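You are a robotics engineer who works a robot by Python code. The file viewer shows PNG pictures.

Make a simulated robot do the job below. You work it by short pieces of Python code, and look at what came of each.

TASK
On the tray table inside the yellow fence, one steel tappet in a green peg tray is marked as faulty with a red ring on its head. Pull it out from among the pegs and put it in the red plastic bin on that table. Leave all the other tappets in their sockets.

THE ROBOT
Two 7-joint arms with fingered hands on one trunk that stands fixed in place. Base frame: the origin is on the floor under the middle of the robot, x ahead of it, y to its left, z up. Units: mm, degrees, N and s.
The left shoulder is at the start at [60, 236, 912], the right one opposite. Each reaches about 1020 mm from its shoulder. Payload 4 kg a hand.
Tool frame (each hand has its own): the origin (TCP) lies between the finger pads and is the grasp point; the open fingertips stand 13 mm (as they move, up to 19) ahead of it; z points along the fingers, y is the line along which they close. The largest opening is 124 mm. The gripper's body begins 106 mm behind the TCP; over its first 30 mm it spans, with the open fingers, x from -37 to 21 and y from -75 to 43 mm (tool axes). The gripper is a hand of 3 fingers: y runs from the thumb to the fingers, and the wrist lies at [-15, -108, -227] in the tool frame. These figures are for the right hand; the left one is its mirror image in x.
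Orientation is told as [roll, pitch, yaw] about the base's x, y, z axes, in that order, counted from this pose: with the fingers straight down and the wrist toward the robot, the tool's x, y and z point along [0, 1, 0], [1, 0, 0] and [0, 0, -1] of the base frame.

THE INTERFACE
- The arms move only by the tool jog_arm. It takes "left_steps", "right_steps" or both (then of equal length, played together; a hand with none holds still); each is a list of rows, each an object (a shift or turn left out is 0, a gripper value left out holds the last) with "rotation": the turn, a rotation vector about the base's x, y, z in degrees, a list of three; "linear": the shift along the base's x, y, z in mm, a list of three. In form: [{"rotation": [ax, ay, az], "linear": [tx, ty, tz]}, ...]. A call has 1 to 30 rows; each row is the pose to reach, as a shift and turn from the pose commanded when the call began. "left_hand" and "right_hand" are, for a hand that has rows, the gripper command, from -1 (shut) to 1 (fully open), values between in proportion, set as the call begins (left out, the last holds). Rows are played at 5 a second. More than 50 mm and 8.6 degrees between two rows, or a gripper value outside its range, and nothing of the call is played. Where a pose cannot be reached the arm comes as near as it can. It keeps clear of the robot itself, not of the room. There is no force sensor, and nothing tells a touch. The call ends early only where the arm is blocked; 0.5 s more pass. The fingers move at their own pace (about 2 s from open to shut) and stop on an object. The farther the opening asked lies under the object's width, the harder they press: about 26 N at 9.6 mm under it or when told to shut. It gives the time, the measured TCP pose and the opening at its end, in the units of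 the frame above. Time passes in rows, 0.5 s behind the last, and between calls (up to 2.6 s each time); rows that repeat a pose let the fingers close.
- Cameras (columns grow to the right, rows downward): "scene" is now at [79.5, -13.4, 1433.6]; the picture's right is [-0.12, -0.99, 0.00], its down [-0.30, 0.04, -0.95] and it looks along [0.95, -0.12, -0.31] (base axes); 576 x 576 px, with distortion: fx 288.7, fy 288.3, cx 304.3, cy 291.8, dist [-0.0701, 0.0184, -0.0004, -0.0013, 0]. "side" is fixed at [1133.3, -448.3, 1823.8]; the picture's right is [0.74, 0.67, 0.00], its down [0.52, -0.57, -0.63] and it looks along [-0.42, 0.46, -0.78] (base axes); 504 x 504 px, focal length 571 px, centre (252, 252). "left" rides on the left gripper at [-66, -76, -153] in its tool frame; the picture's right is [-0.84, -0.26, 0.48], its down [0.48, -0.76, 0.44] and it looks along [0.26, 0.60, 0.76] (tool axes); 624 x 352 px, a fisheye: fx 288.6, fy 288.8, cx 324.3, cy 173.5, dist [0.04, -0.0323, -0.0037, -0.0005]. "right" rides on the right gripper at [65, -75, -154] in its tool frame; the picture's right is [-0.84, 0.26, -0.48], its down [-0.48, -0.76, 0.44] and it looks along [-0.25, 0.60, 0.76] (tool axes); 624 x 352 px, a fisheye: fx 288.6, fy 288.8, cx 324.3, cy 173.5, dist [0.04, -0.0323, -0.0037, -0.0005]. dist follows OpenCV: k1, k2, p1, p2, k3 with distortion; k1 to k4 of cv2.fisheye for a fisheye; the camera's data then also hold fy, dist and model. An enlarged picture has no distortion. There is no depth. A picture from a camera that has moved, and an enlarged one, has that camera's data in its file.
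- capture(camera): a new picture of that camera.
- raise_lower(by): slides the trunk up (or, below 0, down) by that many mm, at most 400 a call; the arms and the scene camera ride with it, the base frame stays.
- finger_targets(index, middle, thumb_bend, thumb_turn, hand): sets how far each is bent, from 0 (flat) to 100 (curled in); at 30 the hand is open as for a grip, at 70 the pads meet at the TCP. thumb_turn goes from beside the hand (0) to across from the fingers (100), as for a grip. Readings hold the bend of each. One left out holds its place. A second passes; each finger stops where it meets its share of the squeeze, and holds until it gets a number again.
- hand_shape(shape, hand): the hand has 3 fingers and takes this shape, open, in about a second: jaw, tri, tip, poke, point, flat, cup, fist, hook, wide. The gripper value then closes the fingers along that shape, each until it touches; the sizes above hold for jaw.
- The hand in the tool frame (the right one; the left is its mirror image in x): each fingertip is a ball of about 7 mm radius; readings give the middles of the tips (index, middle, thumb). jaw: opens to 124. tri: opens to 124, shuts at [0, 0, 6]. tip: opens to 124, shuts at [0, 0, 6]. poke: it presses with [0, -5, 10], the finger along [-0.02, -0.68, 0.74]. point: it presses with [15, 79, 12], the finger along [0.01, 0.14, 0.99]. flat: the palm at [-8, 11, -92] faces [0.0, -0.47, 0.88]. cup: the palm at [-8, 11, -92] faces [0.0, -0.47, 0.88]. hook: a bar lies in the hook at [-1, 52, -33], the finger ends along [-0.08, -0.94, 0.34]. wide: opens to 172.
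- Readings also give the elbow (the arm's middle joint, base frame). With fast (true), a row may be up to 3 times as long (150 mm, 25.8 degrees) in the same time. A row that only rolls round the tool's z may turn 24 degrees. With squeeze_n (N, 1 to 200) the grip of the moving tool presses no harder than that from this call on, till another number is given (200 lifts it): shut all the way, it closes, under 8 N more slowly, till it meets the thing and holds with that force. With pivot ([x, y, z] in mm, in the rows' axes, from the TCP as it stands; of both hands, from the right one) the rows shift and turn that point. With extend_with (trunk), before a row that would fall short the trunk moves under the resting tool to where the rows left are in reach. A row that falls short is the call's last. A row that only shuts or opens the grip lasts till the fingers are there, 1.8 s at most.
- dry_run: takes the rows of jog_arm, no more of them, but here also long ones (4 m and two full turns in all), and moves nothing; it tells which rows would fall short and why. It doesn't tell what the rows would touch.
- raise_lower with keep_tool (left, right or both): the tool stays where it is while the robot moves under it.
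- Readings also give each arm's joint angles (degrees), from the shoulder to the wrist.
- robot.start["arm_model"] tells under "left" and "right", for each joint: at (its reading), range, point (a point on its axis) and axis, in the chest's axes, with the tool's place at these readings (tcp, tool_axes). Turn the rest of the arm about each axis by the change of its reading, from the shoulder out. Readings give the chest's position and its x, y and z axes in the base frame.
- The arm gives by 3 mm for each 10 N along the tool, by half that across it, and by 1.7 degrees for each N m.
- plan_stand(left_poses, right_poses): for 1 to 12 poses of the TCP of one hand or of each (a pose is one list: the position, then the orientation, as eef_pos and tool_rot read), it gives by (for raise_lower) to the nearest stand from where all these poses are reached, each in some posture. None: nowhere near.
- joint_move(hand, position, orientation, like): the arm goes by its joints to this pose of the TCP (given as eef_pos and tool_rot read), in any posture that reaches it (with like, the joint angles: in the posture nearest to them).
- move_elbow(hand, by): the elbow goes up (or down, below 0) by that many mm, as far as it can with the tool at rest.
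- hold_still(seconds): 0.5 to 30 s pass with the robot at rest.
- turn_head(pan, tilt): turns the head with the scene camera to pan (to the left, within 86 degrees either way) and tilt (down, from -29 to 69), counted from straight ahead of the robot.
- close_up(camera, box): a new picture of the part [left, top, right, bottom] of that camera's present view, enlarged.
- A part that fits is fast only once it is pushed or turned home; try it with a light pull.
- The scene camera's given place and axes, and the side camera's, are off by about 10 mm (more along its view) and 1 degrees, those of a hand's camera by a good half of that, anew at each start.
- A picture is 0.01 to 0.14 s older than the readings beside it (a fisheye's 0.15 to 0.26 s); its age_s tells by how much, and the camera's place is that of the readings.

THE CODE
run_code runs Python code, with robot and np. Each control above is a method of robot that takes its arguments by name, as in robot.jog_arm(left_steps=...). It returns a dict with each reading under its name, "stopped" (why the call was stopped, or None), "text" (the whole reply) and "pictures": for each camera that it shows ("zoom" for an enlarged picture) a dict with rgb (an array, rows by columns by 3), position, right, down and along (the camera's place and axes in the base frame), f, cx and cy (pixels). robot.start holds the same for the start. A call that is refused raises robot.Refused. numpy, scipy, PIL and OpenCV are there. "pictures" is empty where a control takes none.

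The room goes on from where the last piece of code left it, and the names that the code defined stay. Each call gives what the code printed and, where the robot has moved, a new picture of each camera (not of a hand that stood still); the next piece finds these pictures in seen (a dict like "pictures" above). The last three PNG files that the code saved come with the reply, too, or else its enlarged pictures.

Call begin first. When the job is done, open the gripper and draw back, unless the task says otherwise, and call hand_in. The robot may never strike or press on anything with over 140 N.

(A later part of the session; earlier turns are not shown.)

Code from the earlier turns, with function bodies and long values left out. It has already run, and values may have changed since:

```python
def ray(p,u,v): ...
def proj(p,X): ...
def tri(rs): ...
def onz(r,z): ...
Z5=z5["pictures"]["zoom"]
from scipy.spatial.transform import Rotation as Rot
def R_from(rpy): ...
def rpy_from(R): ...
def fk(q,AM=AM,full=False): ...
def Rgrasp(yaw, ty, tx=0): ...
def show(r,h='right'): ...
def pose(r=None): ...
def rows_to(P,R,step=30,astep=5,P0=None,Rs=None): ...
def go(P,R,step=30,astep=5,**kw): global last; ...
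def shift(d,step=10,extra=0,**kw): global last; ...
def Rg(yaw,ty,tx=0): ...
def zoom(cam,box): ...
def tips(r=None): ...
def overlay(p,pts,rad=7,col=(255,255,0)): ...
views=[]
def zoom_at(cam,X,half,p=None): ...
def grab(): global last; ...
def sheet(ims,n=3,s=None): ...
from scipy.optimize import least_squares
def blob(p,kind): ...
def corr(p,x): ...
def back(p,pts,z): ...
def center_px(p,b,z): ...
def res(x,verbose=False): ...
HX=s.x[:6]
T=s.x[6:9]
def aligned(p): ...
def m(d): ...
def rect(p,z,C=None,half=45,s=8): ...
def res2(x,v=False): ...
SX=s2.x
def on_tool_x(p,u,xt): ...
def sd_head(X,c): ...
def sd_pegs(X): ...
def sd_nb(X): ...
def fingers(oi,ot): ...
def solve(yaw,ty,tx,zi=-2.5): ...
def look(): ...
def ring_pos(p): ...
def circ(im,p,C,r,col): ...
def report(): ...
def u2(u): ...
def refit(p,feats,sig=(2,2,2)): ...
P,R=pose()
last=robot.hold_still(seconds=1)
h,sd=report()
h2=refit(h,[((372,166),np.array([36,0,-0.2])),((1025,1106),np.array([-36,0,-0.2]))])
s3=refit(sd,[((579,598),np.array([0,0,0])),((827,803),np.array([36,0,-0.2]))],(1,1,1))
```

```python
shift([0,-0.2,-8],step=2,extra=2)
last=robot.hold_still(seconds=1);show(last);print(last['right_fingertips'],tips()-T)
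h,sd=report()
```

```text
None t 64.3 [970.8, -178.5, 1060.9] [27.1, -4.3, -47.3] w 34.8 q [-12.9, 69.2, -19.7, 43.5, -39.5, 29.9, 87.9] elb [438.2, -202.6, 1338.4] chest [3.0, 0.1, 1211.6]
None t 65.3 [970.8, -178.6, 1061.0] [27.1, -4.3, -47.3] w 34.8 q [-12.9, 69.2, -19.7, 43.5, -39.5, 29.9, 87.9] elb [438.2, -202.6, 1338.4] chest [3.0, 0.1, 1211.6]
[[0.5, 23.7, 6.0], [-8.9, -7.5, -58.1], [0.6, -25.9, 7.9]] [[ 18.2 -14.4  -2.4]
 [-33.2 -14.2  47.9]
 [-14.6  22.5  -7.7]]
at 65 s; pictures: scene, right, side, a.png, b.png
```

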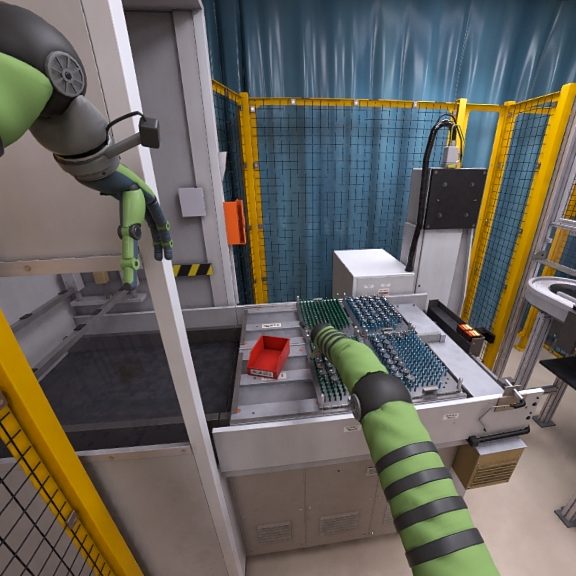

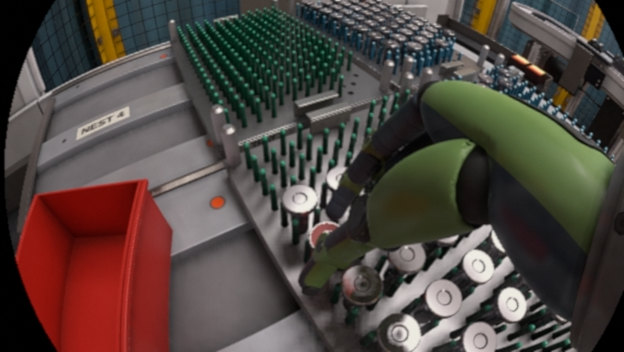

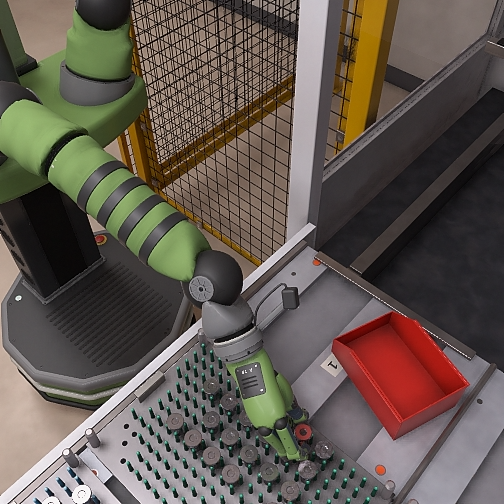

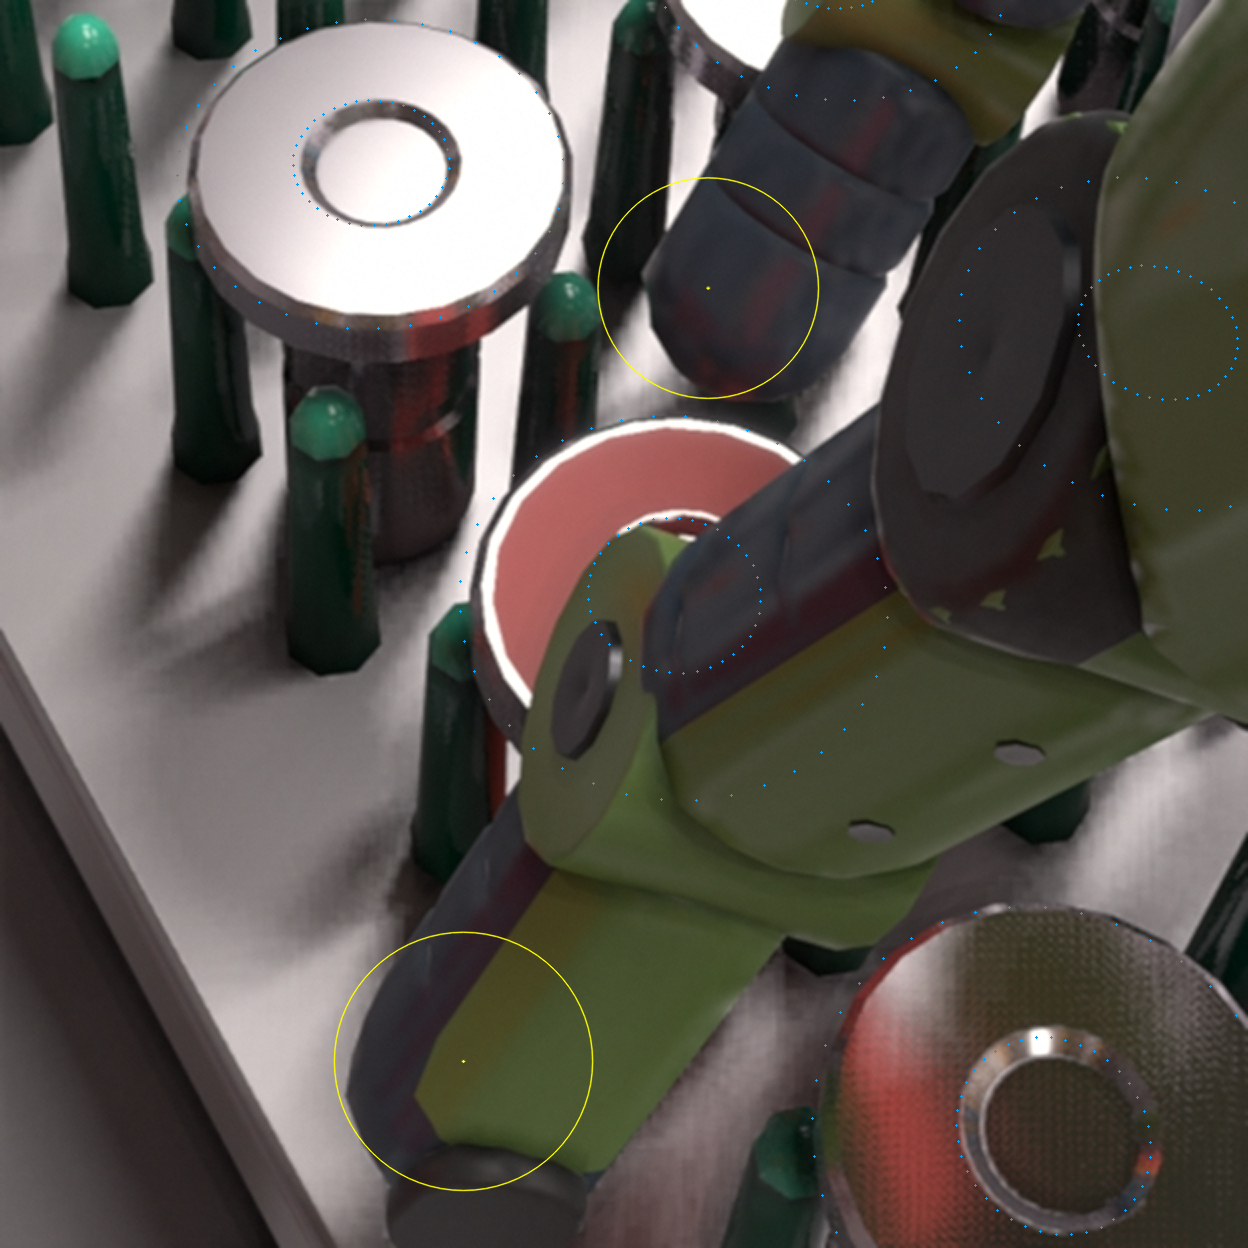

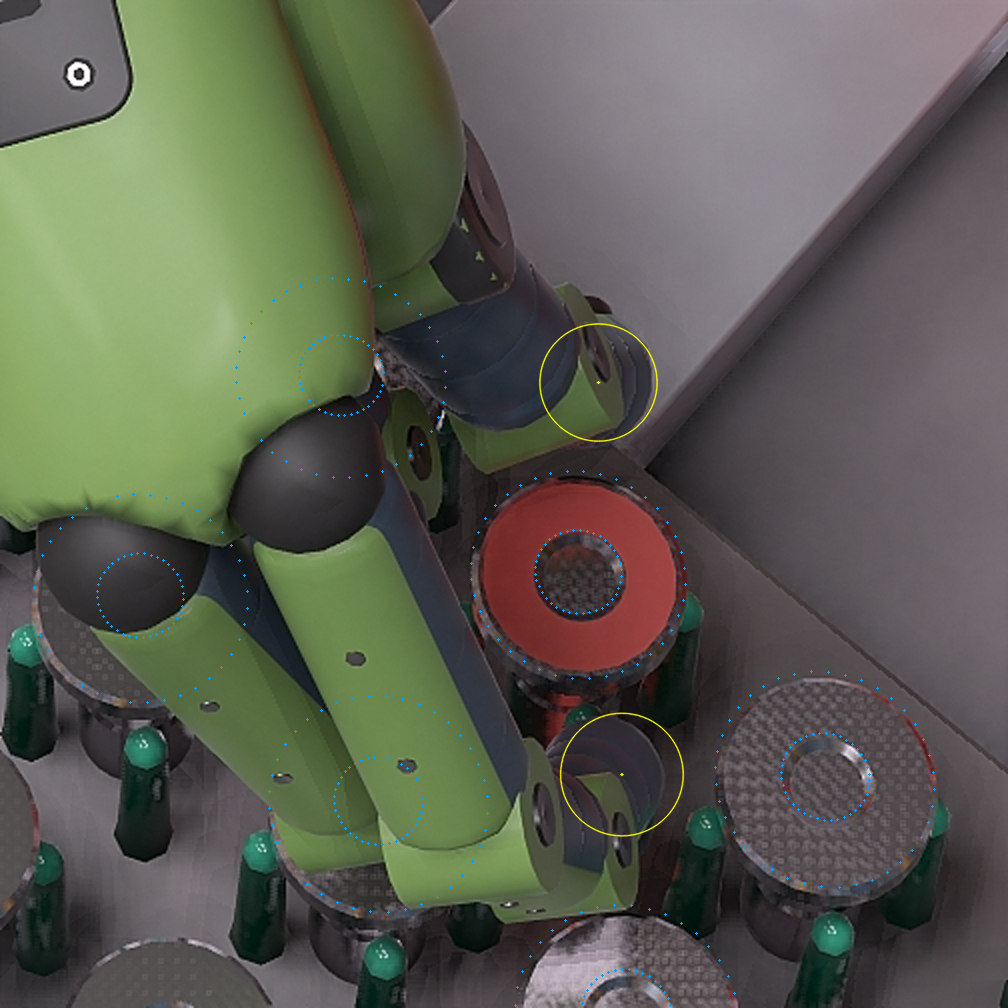

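```python
h2=refit(h,[((380,162),np.array([36,0,-0.2])),((1060,1128),np.array([-36,0,-0.2]))])
s3=refit(sd,[((579,574),np.array([0,0,0])),((827,779),np.array([36,0,-0.2]))],(1,1,1))
for n,a_,b_ in (('index',(757,291),(604,778)),('thumb',(482,1088),(585,388)),('IP disc',(587,690),(596,353))):
    X,e=tri([ray(h2,*u2(a_)),ray(s3,*u2(b_))]);print(n,X-T,e)
Z5c=corr(Z5,SX);F={i:corr(views[i]['full'],HX) for i in range(6)}
BIN={}
for n,a_,d in (('far-right top',(257,401),{0:(205,241),3:(177,158),4:(229,126)}),('far-left top',(470,283),{0:(121,249),3:(96,128),4:(205,62)}),('near-right top',(43,140),{3:(107,303)}),('near-left top',(228,52),{3:(17,232)}),('far-right bottom',(234,457),{3:(176,199),4:(203,163)})):
    X,e=tri([ray(Z5c,*a_)]+[ray(F[i],*u) for i,u in d.items()]);BIN[n]=X;print(n,X,e)
```

```text
shift [-0.2  0.7  0.5] res 0.019025025872139167
shift [-0.3  0.1  0. ] res 0.06139146272877838
index [ 16.6 -16.3  -2.1] [0.2, 0.2]
thumb [-15.9  22.2 -10.2] [0.4, 0.4]
IP disc [-10.8  14.5  20.1] [0.2, 0.2]
far-right top [1066.5  -84.3 1072. ] [1.2, 1.7, 0.1, 0.6]
far-left top [1107.2   22.6 1080.5] [2.0, 6.1, 6.6, 10.9]
near-right top [ 913.6  -39.5 1061. ] [5.5, 5.5]
near-left top [ 954.6   66.1 1069. ] [0.6, 0.6]
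far-right bottom [1067.7  -81.7 1007.6] [0.3, 2.7, 2.6]
at 65 s; pictures: none, as the robot has not moved
```

```python
shift([0,0.4,-0.4],step=2,extra=1)
last=robot.jog_arm(right_steps=[{'linear':[0,0,0]}]*8,right_hand=-1,squeeze_n=15);show(last);print(last['right_fingertips'],last['right_bend'])
h,sd=report()
```

```text
None t 65.9 [971.2, -177.6, 1059.7] [27.1, -4.3, -47.3] w 34.8 q [-12.8, 69.4, -19.7, 43.3, -39.5, 29.9, 87.8] elb [439.9, -202.2, 1336.3] chest [3.1, 0.1, 1211.6]
None t 68.4 [971.6, -179.1, 1059.4] [27.1, -4.4, -47.2] w 22.5 q [-12.9, 69.4, -19.8, 43.4, -39.5, 29.8, 88.0] elb [437.8, -205.2, 1337.1] chest [3.2, -0.1, 1211.6]
[[-0.8, 17.1, 5.0], [-9.0, -5.0, -68.7], [1.4, -20.3, 7.9]] [63.0, 99.0, 61.0, 100.0]
at 68 s; pictures: scene, right, side, a.png, b.png
```

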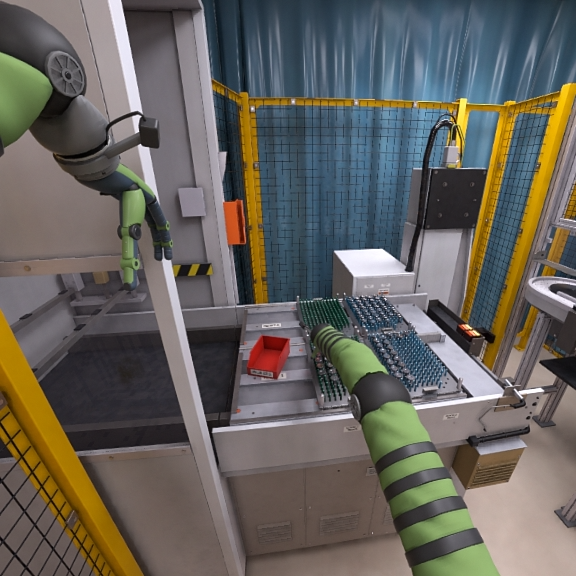

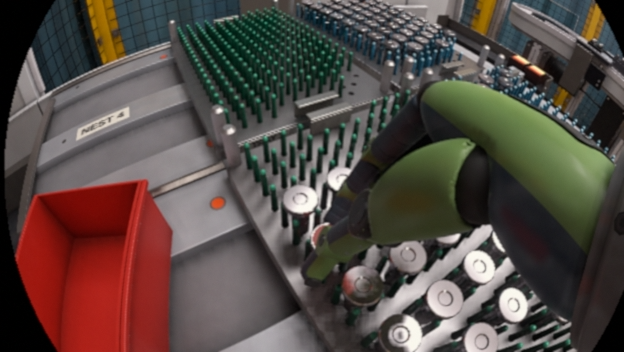

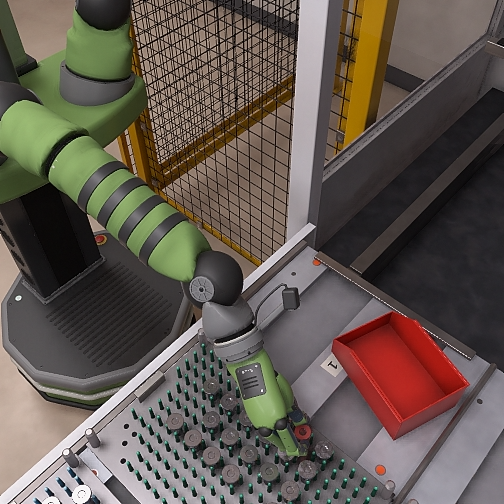

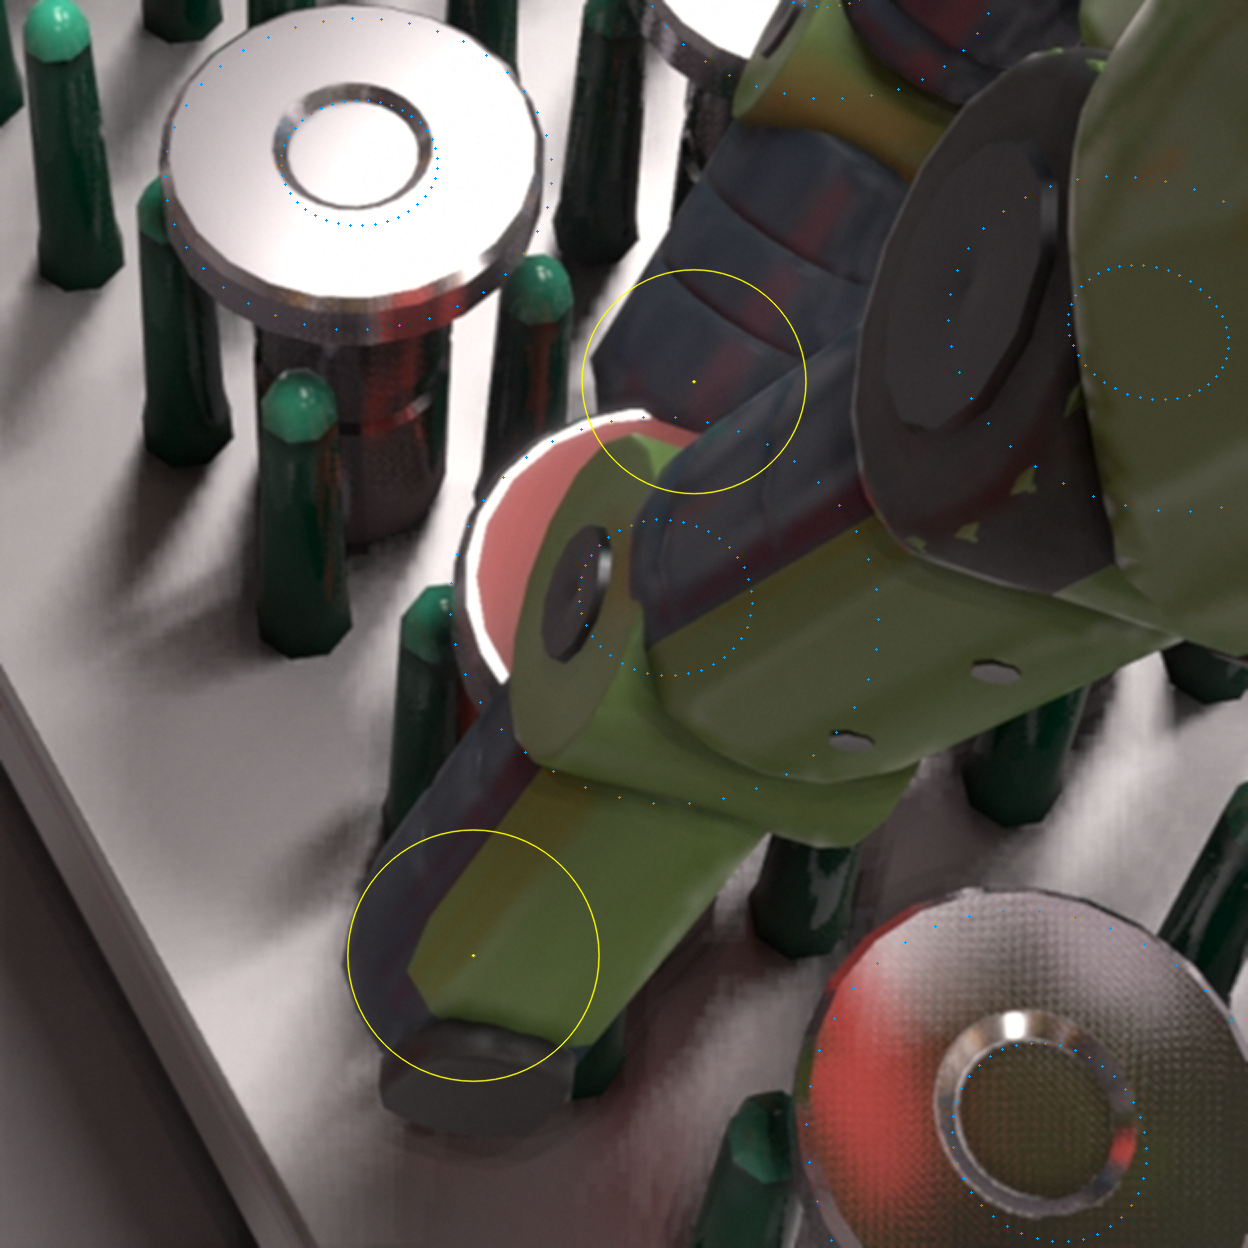

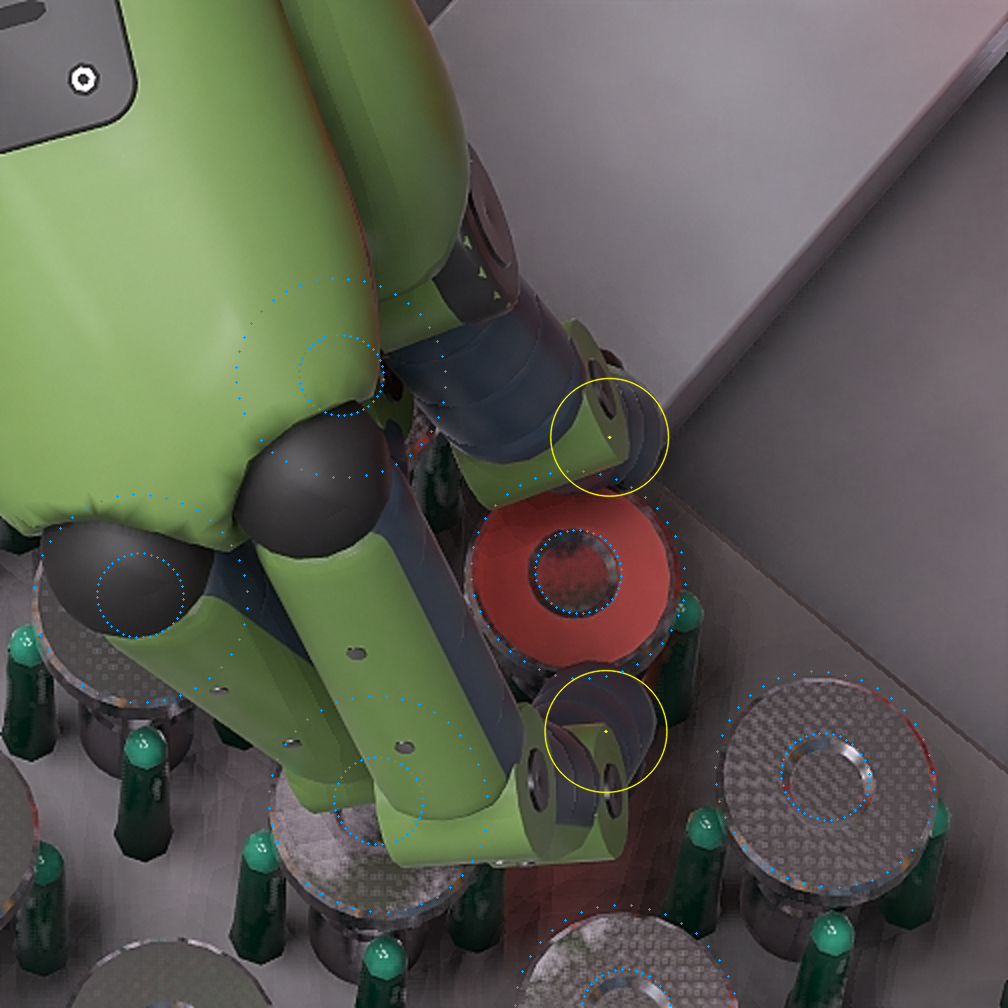

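```python
shift([0,0,12],step=2,extra=2);print(last['right_fingertips'],last['right_bend'])
h,sd=report()
```

```text
None t 70.1 [971.9, -178.3, 1071.6] [27.1, -4.3, -47.3] w 23.0 q [-12.9, 68.7, -19.2, 42.8, -39.1, 31.0, 86.9] elb [436.2, -205.5, 1338.6] chest [3.1, 0.1, 1211.6]
[[-0.3, 16.6, 5.9], [-9.0, -4.7, -70.3], [-0.8, -21.8, 8.2]] [64.0, 100.0, 60.0, 100.0]
at 70 s; pictures: scene, right, side, a.png, b.png
```

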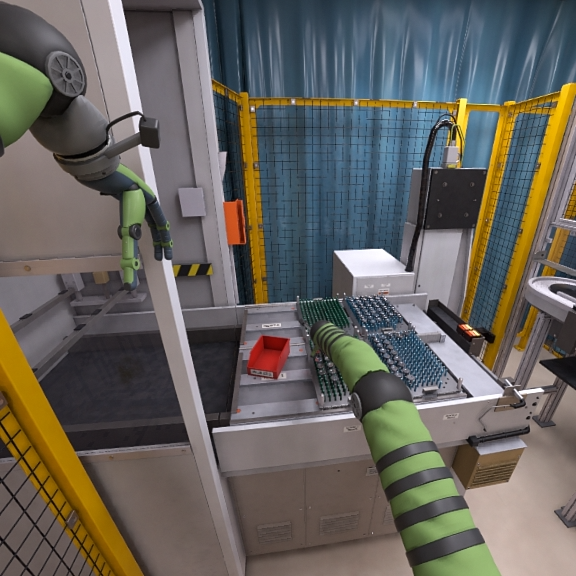

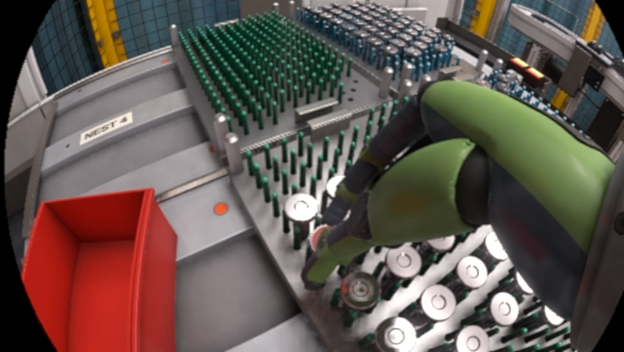

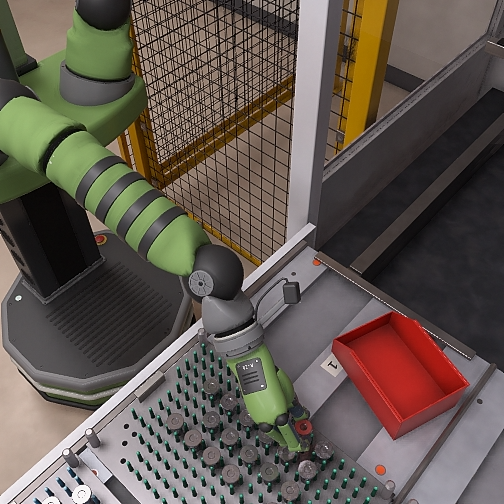

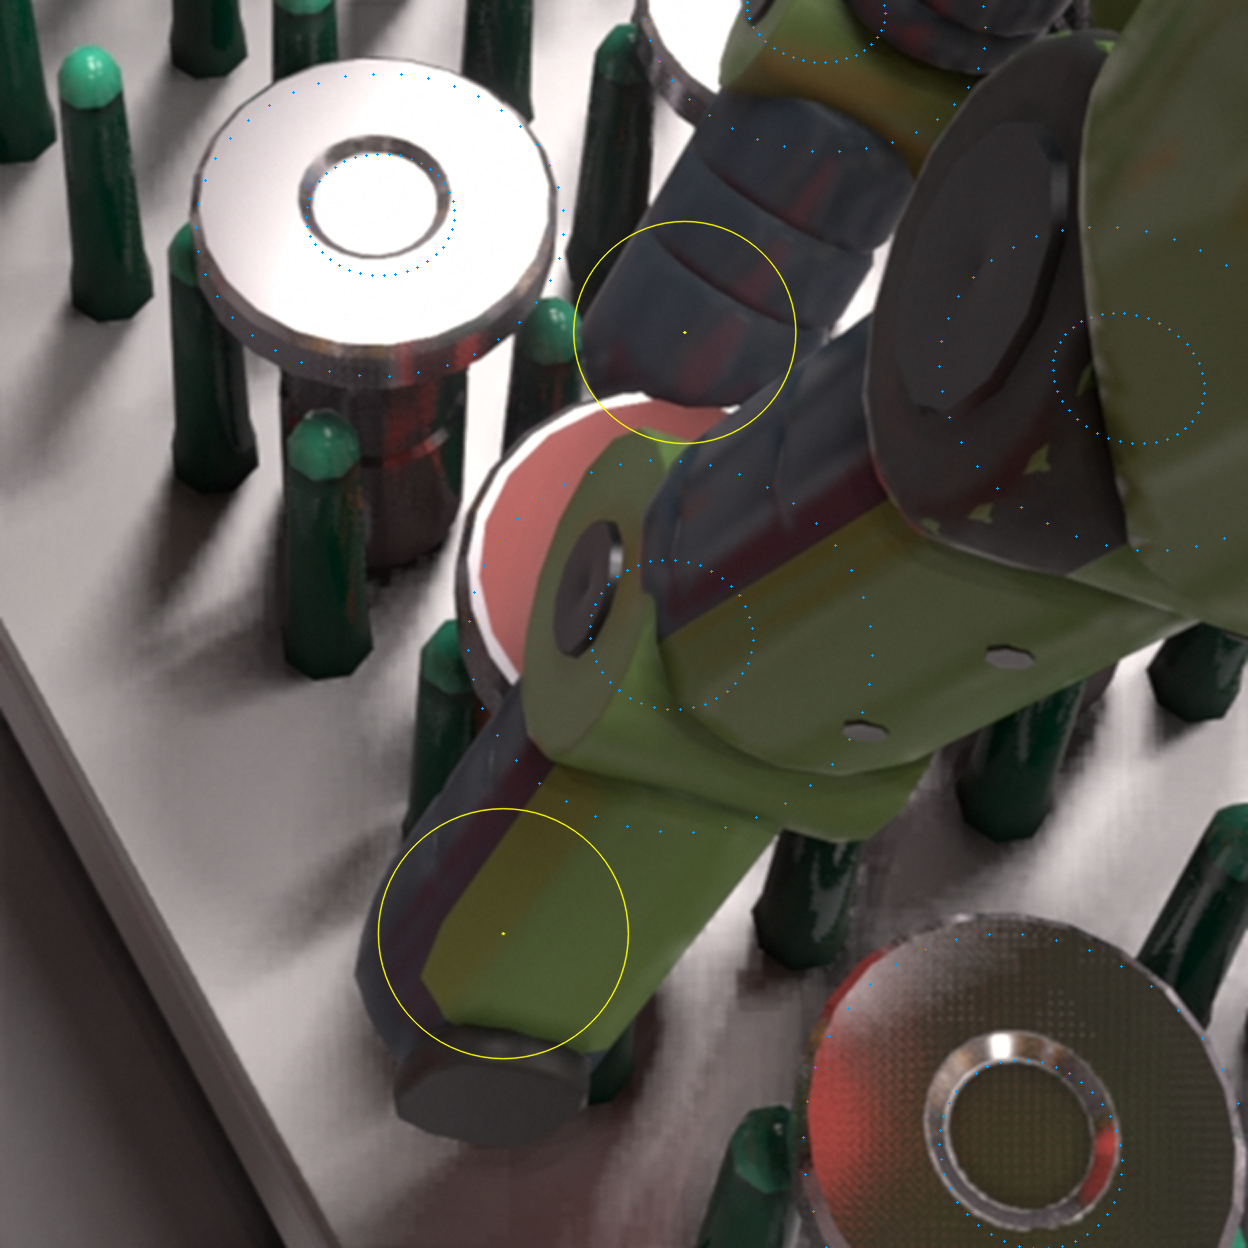

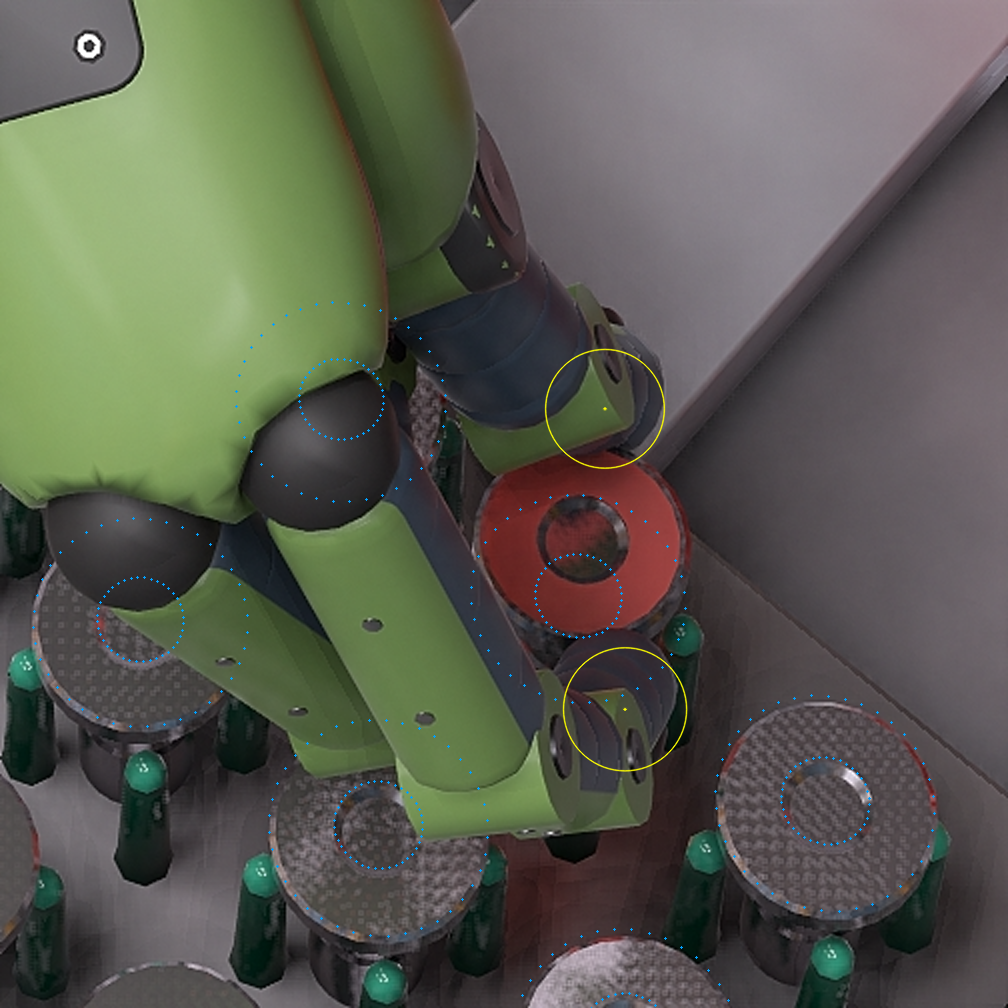

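```python
bx=[285,405,325,455]
bx=[280,405,330,455]
A=zoom('side',bx)['rgb'];
last=robot.hold_still(seconds=4);show(last);print(last['right_fingertips'],last['right_bend'])
B=zoom('side',bx)['rgb']
sheet([A,B,np.clip(3*np.abs(A.astype(int)-B),0,255).astype(np.uint8)]).save('a.png')
```

```text
None t 74.1 [972.0, -178.3, 1071.8] [27.1, -4.3, -47.3] w 22.6 q [-12.9, 68.7, -19.2, 42.8, -39.1, 31.0, 86.9] elb [436.2, -205.5, 1338.6] chest [3.1, 0.1, 1211.6]
[[0.0, 15.5, 4.6], [-9.2, -3.8, -71.0], [2.1, -22.5, 7.2]] [64.0, 100.0, 61.0, 100.0]
at 74 s; pictures: scene, side, a.png
```

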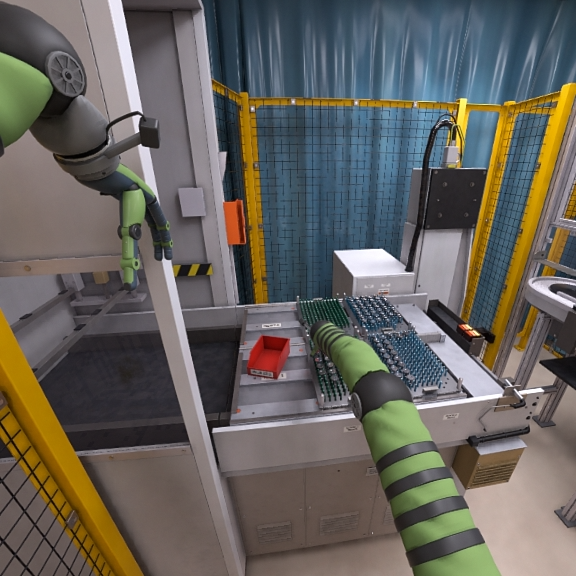

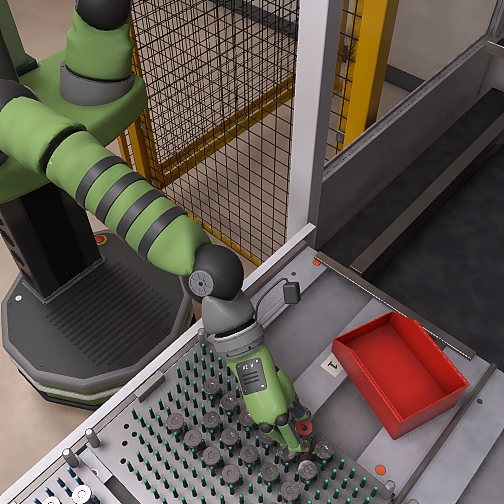

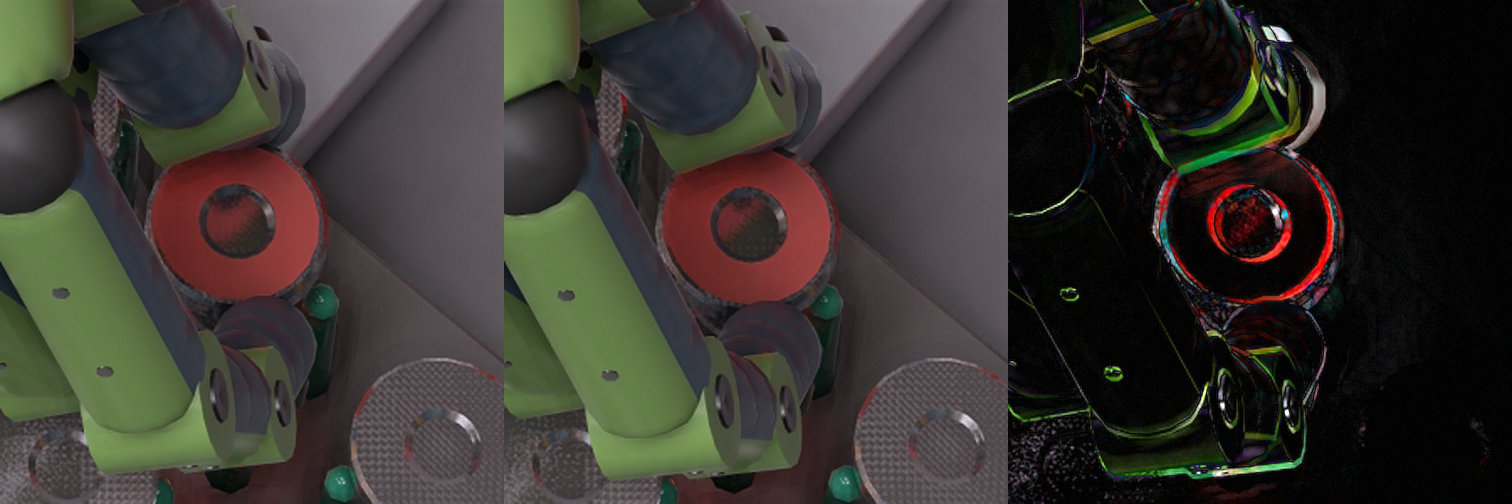

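```python
ims=[B]
for k in range(5):
    last=robot.hold_still(seconds=2);print(last['right_gripper_width'],last['right_fingertips'],last['right_bend'])
    ims.append(zoom('side',bx)['rgb'])
for im in ims:
    m_=((im[...,0]>110)&(im[...,0]>1.7*im[...,1].astype(float))).astype(np.uint8);ys,xs=np.nonzero(m_);print(xs.mean().round(1),ys.mean().round(1),len(xs))
sheet(ims).save('a.png')
```

```text
22.5 [[-0.2, 16.1, 5.5], [-9.2, -3.8, -71.0], [1.3, -22.4, 8.3]] [64.0, 100.0, 61.0, 100.0]
22.5 [[-0.2, 16.1, 5.5], [-9.2, -3.8, -71.0], [1.3, -22.4, 8.3]] [64.0, 100.0, 61.0, 100.0]
22.5 [[-0.2, 16.1, 5.5], [-9.2, -3.8, -71.0], [1.3, -22.4, 8.3]] [64.0, 100.0, 61.0, 100.0]
22.5 [[-0.2, 16.1, 5.5], [-9.2, -3.8, -71.0], [1.3, -22.4, 8.3]] [64.0, 100.0, 61.0, 100.0]
22.7 [[-0.2, 15.7, 6.3], [-9.2, -3.8, -71.0], [2.1, -21.9, 8.5]] [64.0, 100.0, 60.0, 100.0]
266.3 235.9 9103
267.2 236.4 8688
267.3 236.8 8684
267.4 236.9 8671
267.2 236.5 8688
254.3 231.5 10625
at 84 s; pictures: scene, side, a.png
```

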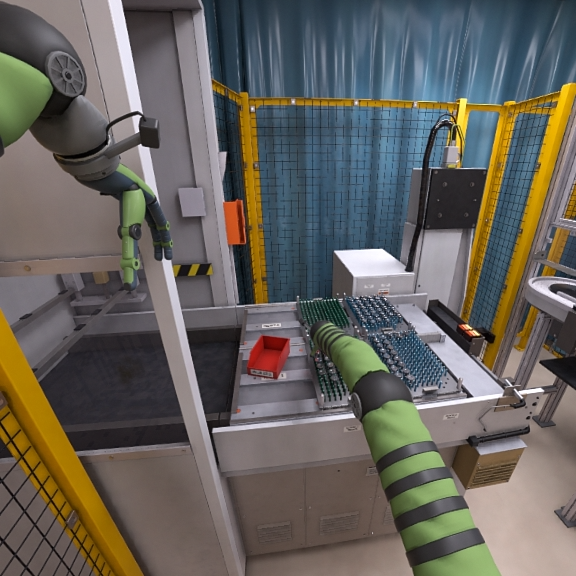

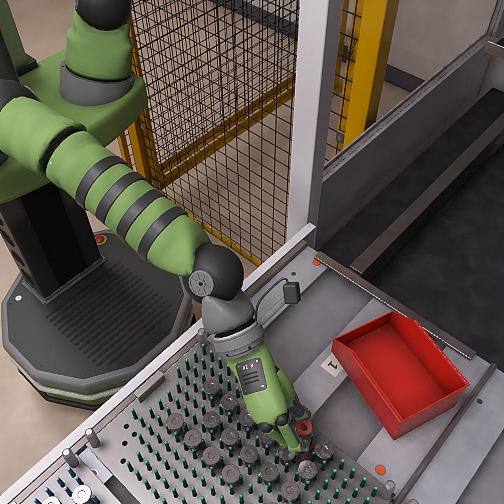

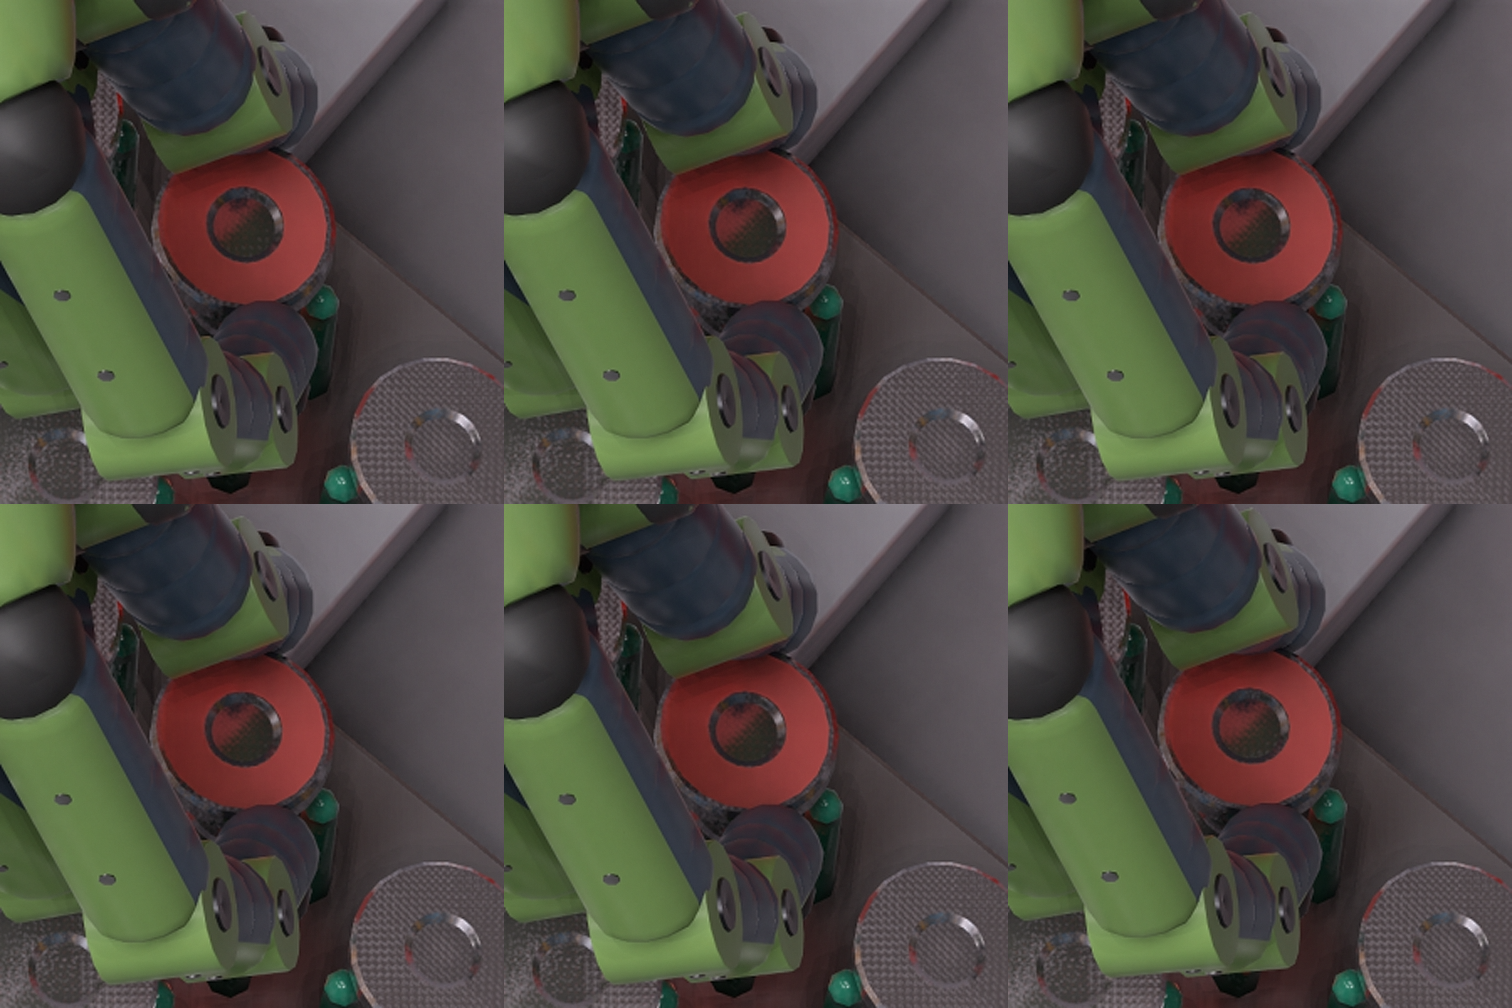

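```python
print(robot.dry_run(right_steps=[{'linear':[0,0,z]} for z in (25,50,75)])['text'])
shift([0,0,75],step=4,extra=1);print(last['right_fingertips'],last['right_bend'])
P,R=pose()
a=corr(zoom_at('side',P-[0,0,30],45),SX);b=corr(zoom_at('right',P-[0,0,20],70),HX);c=zoom_at('left',P-[0,0,20],35)
sheet([a['rgb'],b['rgb'],c['rgb']],3,(624,624)).save('a.png')
```

```text
every row is in reach
right fingertips at the last pose, as now bent (base frame): [[984.0, -187.0, 1142.0], [936.0, -198.0, 1205.0], [961.0, -158.0, 1138.0]]
None t 88.5 [970.5, -177.5, 1145.8] [27.1, -4.3, -47.3] w 22.6 q [-13.1, 65.4, -15.9, 37.7, -36.5, 38.6, 80.0] elb [432.4, -209.7, 1361.2] chest [3.1, -0.0, 1211.6]
[[1.1, 16.2, 4.8], [-9.3, -4.8, -71.6], [1.1, -22.4, 7.6]] [64.0, 100.0, 61.0, 100.0]
at 89 s; pictures: scene, right, side, a.png
```

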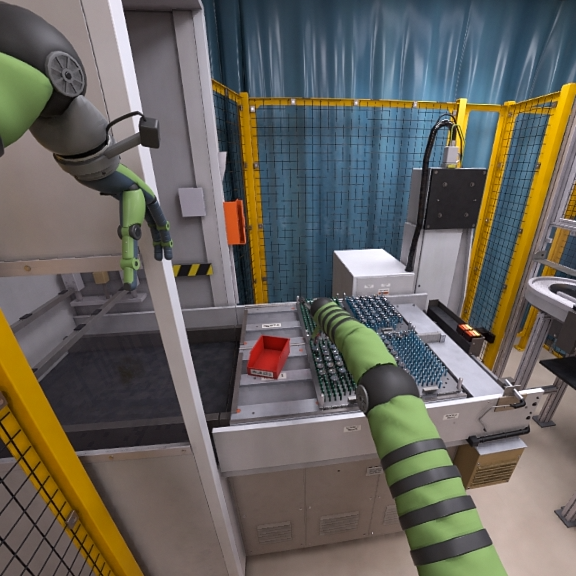

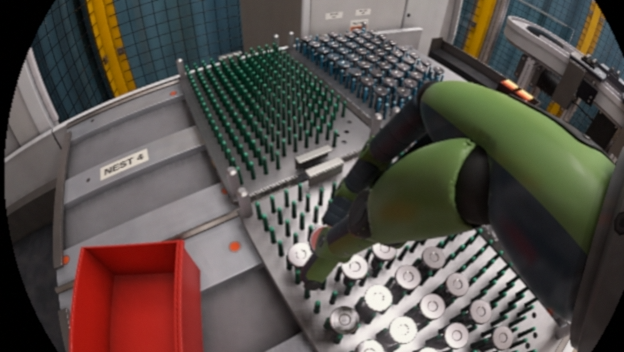

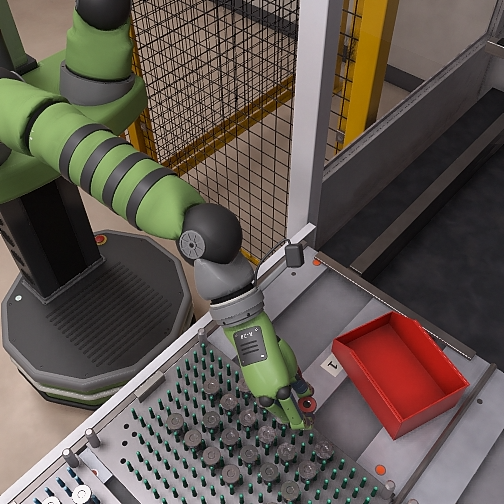

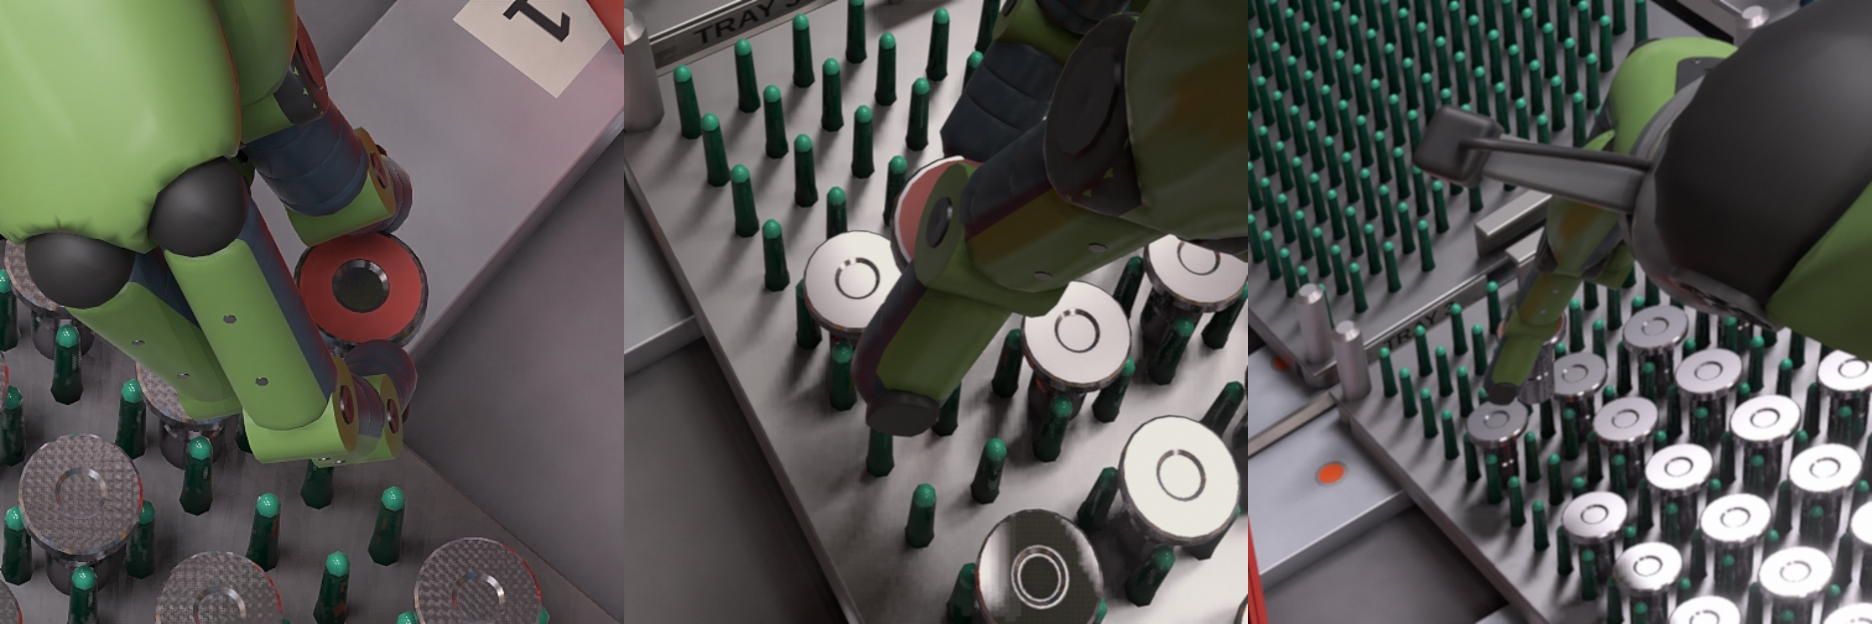

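```python
print('peg base',m({0:(333,418),3:(262,443)}), m({0:(397,380),2:(450,355)}))
print('floor',[tri([ray(Z5c,395,315),ray(F[0],147,270)]),tri([ray(Z5c,395,315),ray(F[3],100,176)])])
c1=onz(ray(Z5c,257,401),1072);c2=onz(ray(Z5c,470,283),1072);print('far top',c1,c2)
for z in (1045,1050,1055): print('near top',z,onz(ray(Z5c,43,140),z),onz(ray(Z5c,228,52),z))
print('floor corners',onz(ray(Z5c,218,90),1006),onz(ray(Z5c,395,315),1006),'outer',onz(ray(Z5c,234,457),1004),onz(ray(Z5c,37,176),1004))
P,Rn=pose()
for xy in ((965,3),(980,-2)):
  for dyaw,tilt in ((15,0),(15,8),(15,12),(25,12)):
    Rt=Rot.from_euler('z',dyaw,degrees=True).as_matrix()@Rot.from_euler('y',-tilt,degrees=True).as_matrix()@Rn
    print(xy,dyaw,tilt,[round(np.linalg.norm(np.r_[xy,z]+Rt@np.array([-15,-108,-227])-[61,-235,1211])) for z in (1146,1055)])
```

```text
peg base (array([ -9.4,   9.5, -38.5]), [0.1, 0.1]) (array([-10.9,  -8.1, -33.1]), [0.2, 0.2])
floor [(array([1088.5,   16.2, 1034.5]), [1.1, 1.1]), (array([1087.2,   26.2, 1015.2]), [0.0, 0.0])]
far top [1066.8  -83.  1072. ] [1108.3   29.6 1072. ]
near top 1045 [ 909.1  -24.7 1045. ] [ 949.1   81.7 1045. ]
near top 1050 [ 910.6  -27.4 1050. ] [ 950.3   78.3 1050. ]
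near top 1055 [ 912.1  -30.1 1055. ] [ 951.5   74.9 1055. ]
floor corners [ 949.1   83.9 1006. ] [1086.6   31.7 1006. ] outer [1067.1  -80.3 1004. ] [ 907.8  -21.8 1004. ]
(965, 3) 15 0 [776, 767]
(965, 3) 15 8 [748, 742]
(965, 3) 15 12 [736, 731]
(965, 3) 25 12 [737, 733]
(980, -2) 15 0 [789, 780]
(980, -2) 15 8 [761, 755]
(980, -2) 15 12 [749, 744]
(980, -2) 25 12 [751, 746]
at 89 s; pictures: none, as the robot has not moved
```

```python
B0=np.array([930,27.]);bu=np.array([157,-54.]);BL=np.linalg.norm(bu);bu/=BL;bv=np.array([-bu[1],bu[0]])
W_=[]
for u in np.arange(0,BL,2):
    top=min(1072,1050+u*22/30)
    for sgn in (-1,1):
        for z in np.arange(1004,top+1,2): W_.append(np.r_[B0+u*bu+sgn*55*bv,z])
for v in np.arange(-55,56,2):
    for z in np.arange(1004,1052,2): W_.append(np.r_[B0+v*bv,z])
    for z in np.arange(1004,1073,2): W_.append(np.r_[B0+BL*bu+v*bv,z])
W_=np.array(W_)
HP=[((1,-32,8),10),((1,-17,-20),12),((0,-22,-55),17),((0,-35,-100),27),((-8,-55,-147),38),((0,28,5),9),((0,41,-13),10),((0,50,-38),11),((5,35,-92),14),((-10,37,-35),12),((-10,0,-38),11),((65,-75,-154),25),((-15,-108,-227),50)]
for u in (55,65,75):
  xy=B0+u*bu
  for dyaw,tilt in ((0,14),(15,12),(15,15),(15,18)):
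    Rt=Rot.from_euler('z',dyaw,degrees=True).as_matrix()@Rot.from_euler('y',-tilt,degrees=True).as_matrix()@Rn
    Pt=np.r_[xy,1048]
    cl=[np.linalg.norm(W_-(Pt+Rt@np.array(p_)),axis=1).min()-r_ for p_,r_ in HP]
    print(xy,dyaw,tilt,[round(np.linalg.norm(np.r_[xy,z]+Rt@np.array([-15,-108,-227])-[61,-235,1211])) for z in (1140,1050)],np.round(cl))
```

```text
[982.    9.1] 0 14 [759, 757] [ 22.  21.  20.  43.  74.  35.  19.  11.  44.   3.  20. 126. 151.]
[982.    9.1] 15 12 [753, 749] [ 17.  22.  20.  35.  67.  42.  28.  17.  45.   8.  16. 128. 145.]
[982.    9.1] 15 15 [744, 742] [ 18.  22.  18.  33.  65.  42.  27.  17.  44.   7.  15. 125. 142.]
[982.    9.1] 15 18 [737, 736] [ 19.  21.  17.  31.  63.  42.  27.  16.  42.   6.  15. 123. 140.]
[991.5   5.9] 0 14 [767, 764] [ 25.  31.  24.  39.  68.  35.  19.  11.  44.   3.  20. 121. 144.]
[991.5   5.9] 15 12 [761, 757] [ 27.  32.  18.  30.  61.  42.  28.  17.  45.   8.  16. 124. 139.]
[991.5   5.9] 15 15 [753, 750] [ 28.  31.  16.  27.  59.  42.  27.  17.  44.   7.  15. 121. 136.]
[991.5   5.9] 15 18 [745, 744] [ 29.  31.  15.  25.  57.  42.  27.  16.  42.   6.  15. 118. 133.]
[1000.9    2.6] 0 14 [775, 772] [ 25.  41.  27.  34.  62.  35.  19.  11.  44.   3.  20. 116. 137.]
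[1000.9    2.6] 15 12 [769, 766] [ 32.  37.  18.  26.  56.  42.  28.  17.  45.   8.  16. 120. 133.]
[1000.9    2.6] 15 15 [761, 758] [ 32.  37.  16.  23.  53.  42.  27.  17.  44.   7.  15. 117. 130.]
[1000.9    2.6] 15 18 [753, 752] [ 31.  37.  14.  20.  51.  42.  27.  16.  42.   6.  15. 114. 126.]
at 89 s; pictures: none, as the robot has not moved
```

```python
RB=Rot.from_euler('z',18,degrees=True).as_matrix()@Rot.from_euler('y',-15,degrees=True).as_matrix()@Rn
rows=rows_to([986,13,1146],RB,step=8,astep=2)
dn={'linear':list(np.array(rows[-1]['linear'])+[0,0,-98]),'rotation':rows[-1]['rotation']}
d=robot.dry_run(right_steps=rows+[dn])['text'];print(len(rows),d)
if d.startswith('every'):
    last=robot.jog_arm(right_steps=rows);show(last);print(last['right_fingertips'])
    P,R=pose()
    a=corr(zoom_at('side',P-[0,0,50],75),SX);c=zoom_at('left',P-[0,0,60],50);b=zoom_at('scene',P-[0,0,60],50)
    sheet([a['rgb'],b['rgb'],c['rgb']],3,(624,624)).save('a.png')
```

```text
24 every row is in reach
right fingertips at the last pose, as now bent (base frame): [[1002.0, 7.0, 1049.0], [946.0, -22.0, 1097.0], [973.0, 29.0, 1037.0]]
None t 94.1 [988.5, 13.0, 1146.8] [38.3, -14.7, -31.0] w 24.5 q [-23.2, 71.7, -21.9, 40.4, -40.4, 15.9, 88.3] elb [424.5, -135.5, 1346.4] chest [1.9, 1.3, 1211.1]
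[[1.1, 16.2, 4.8], [-9.3, -4.8, -71.6], [1.1, -22.4, 7.6]]
at 94 s; pictures: scene, right, side, a.png
```

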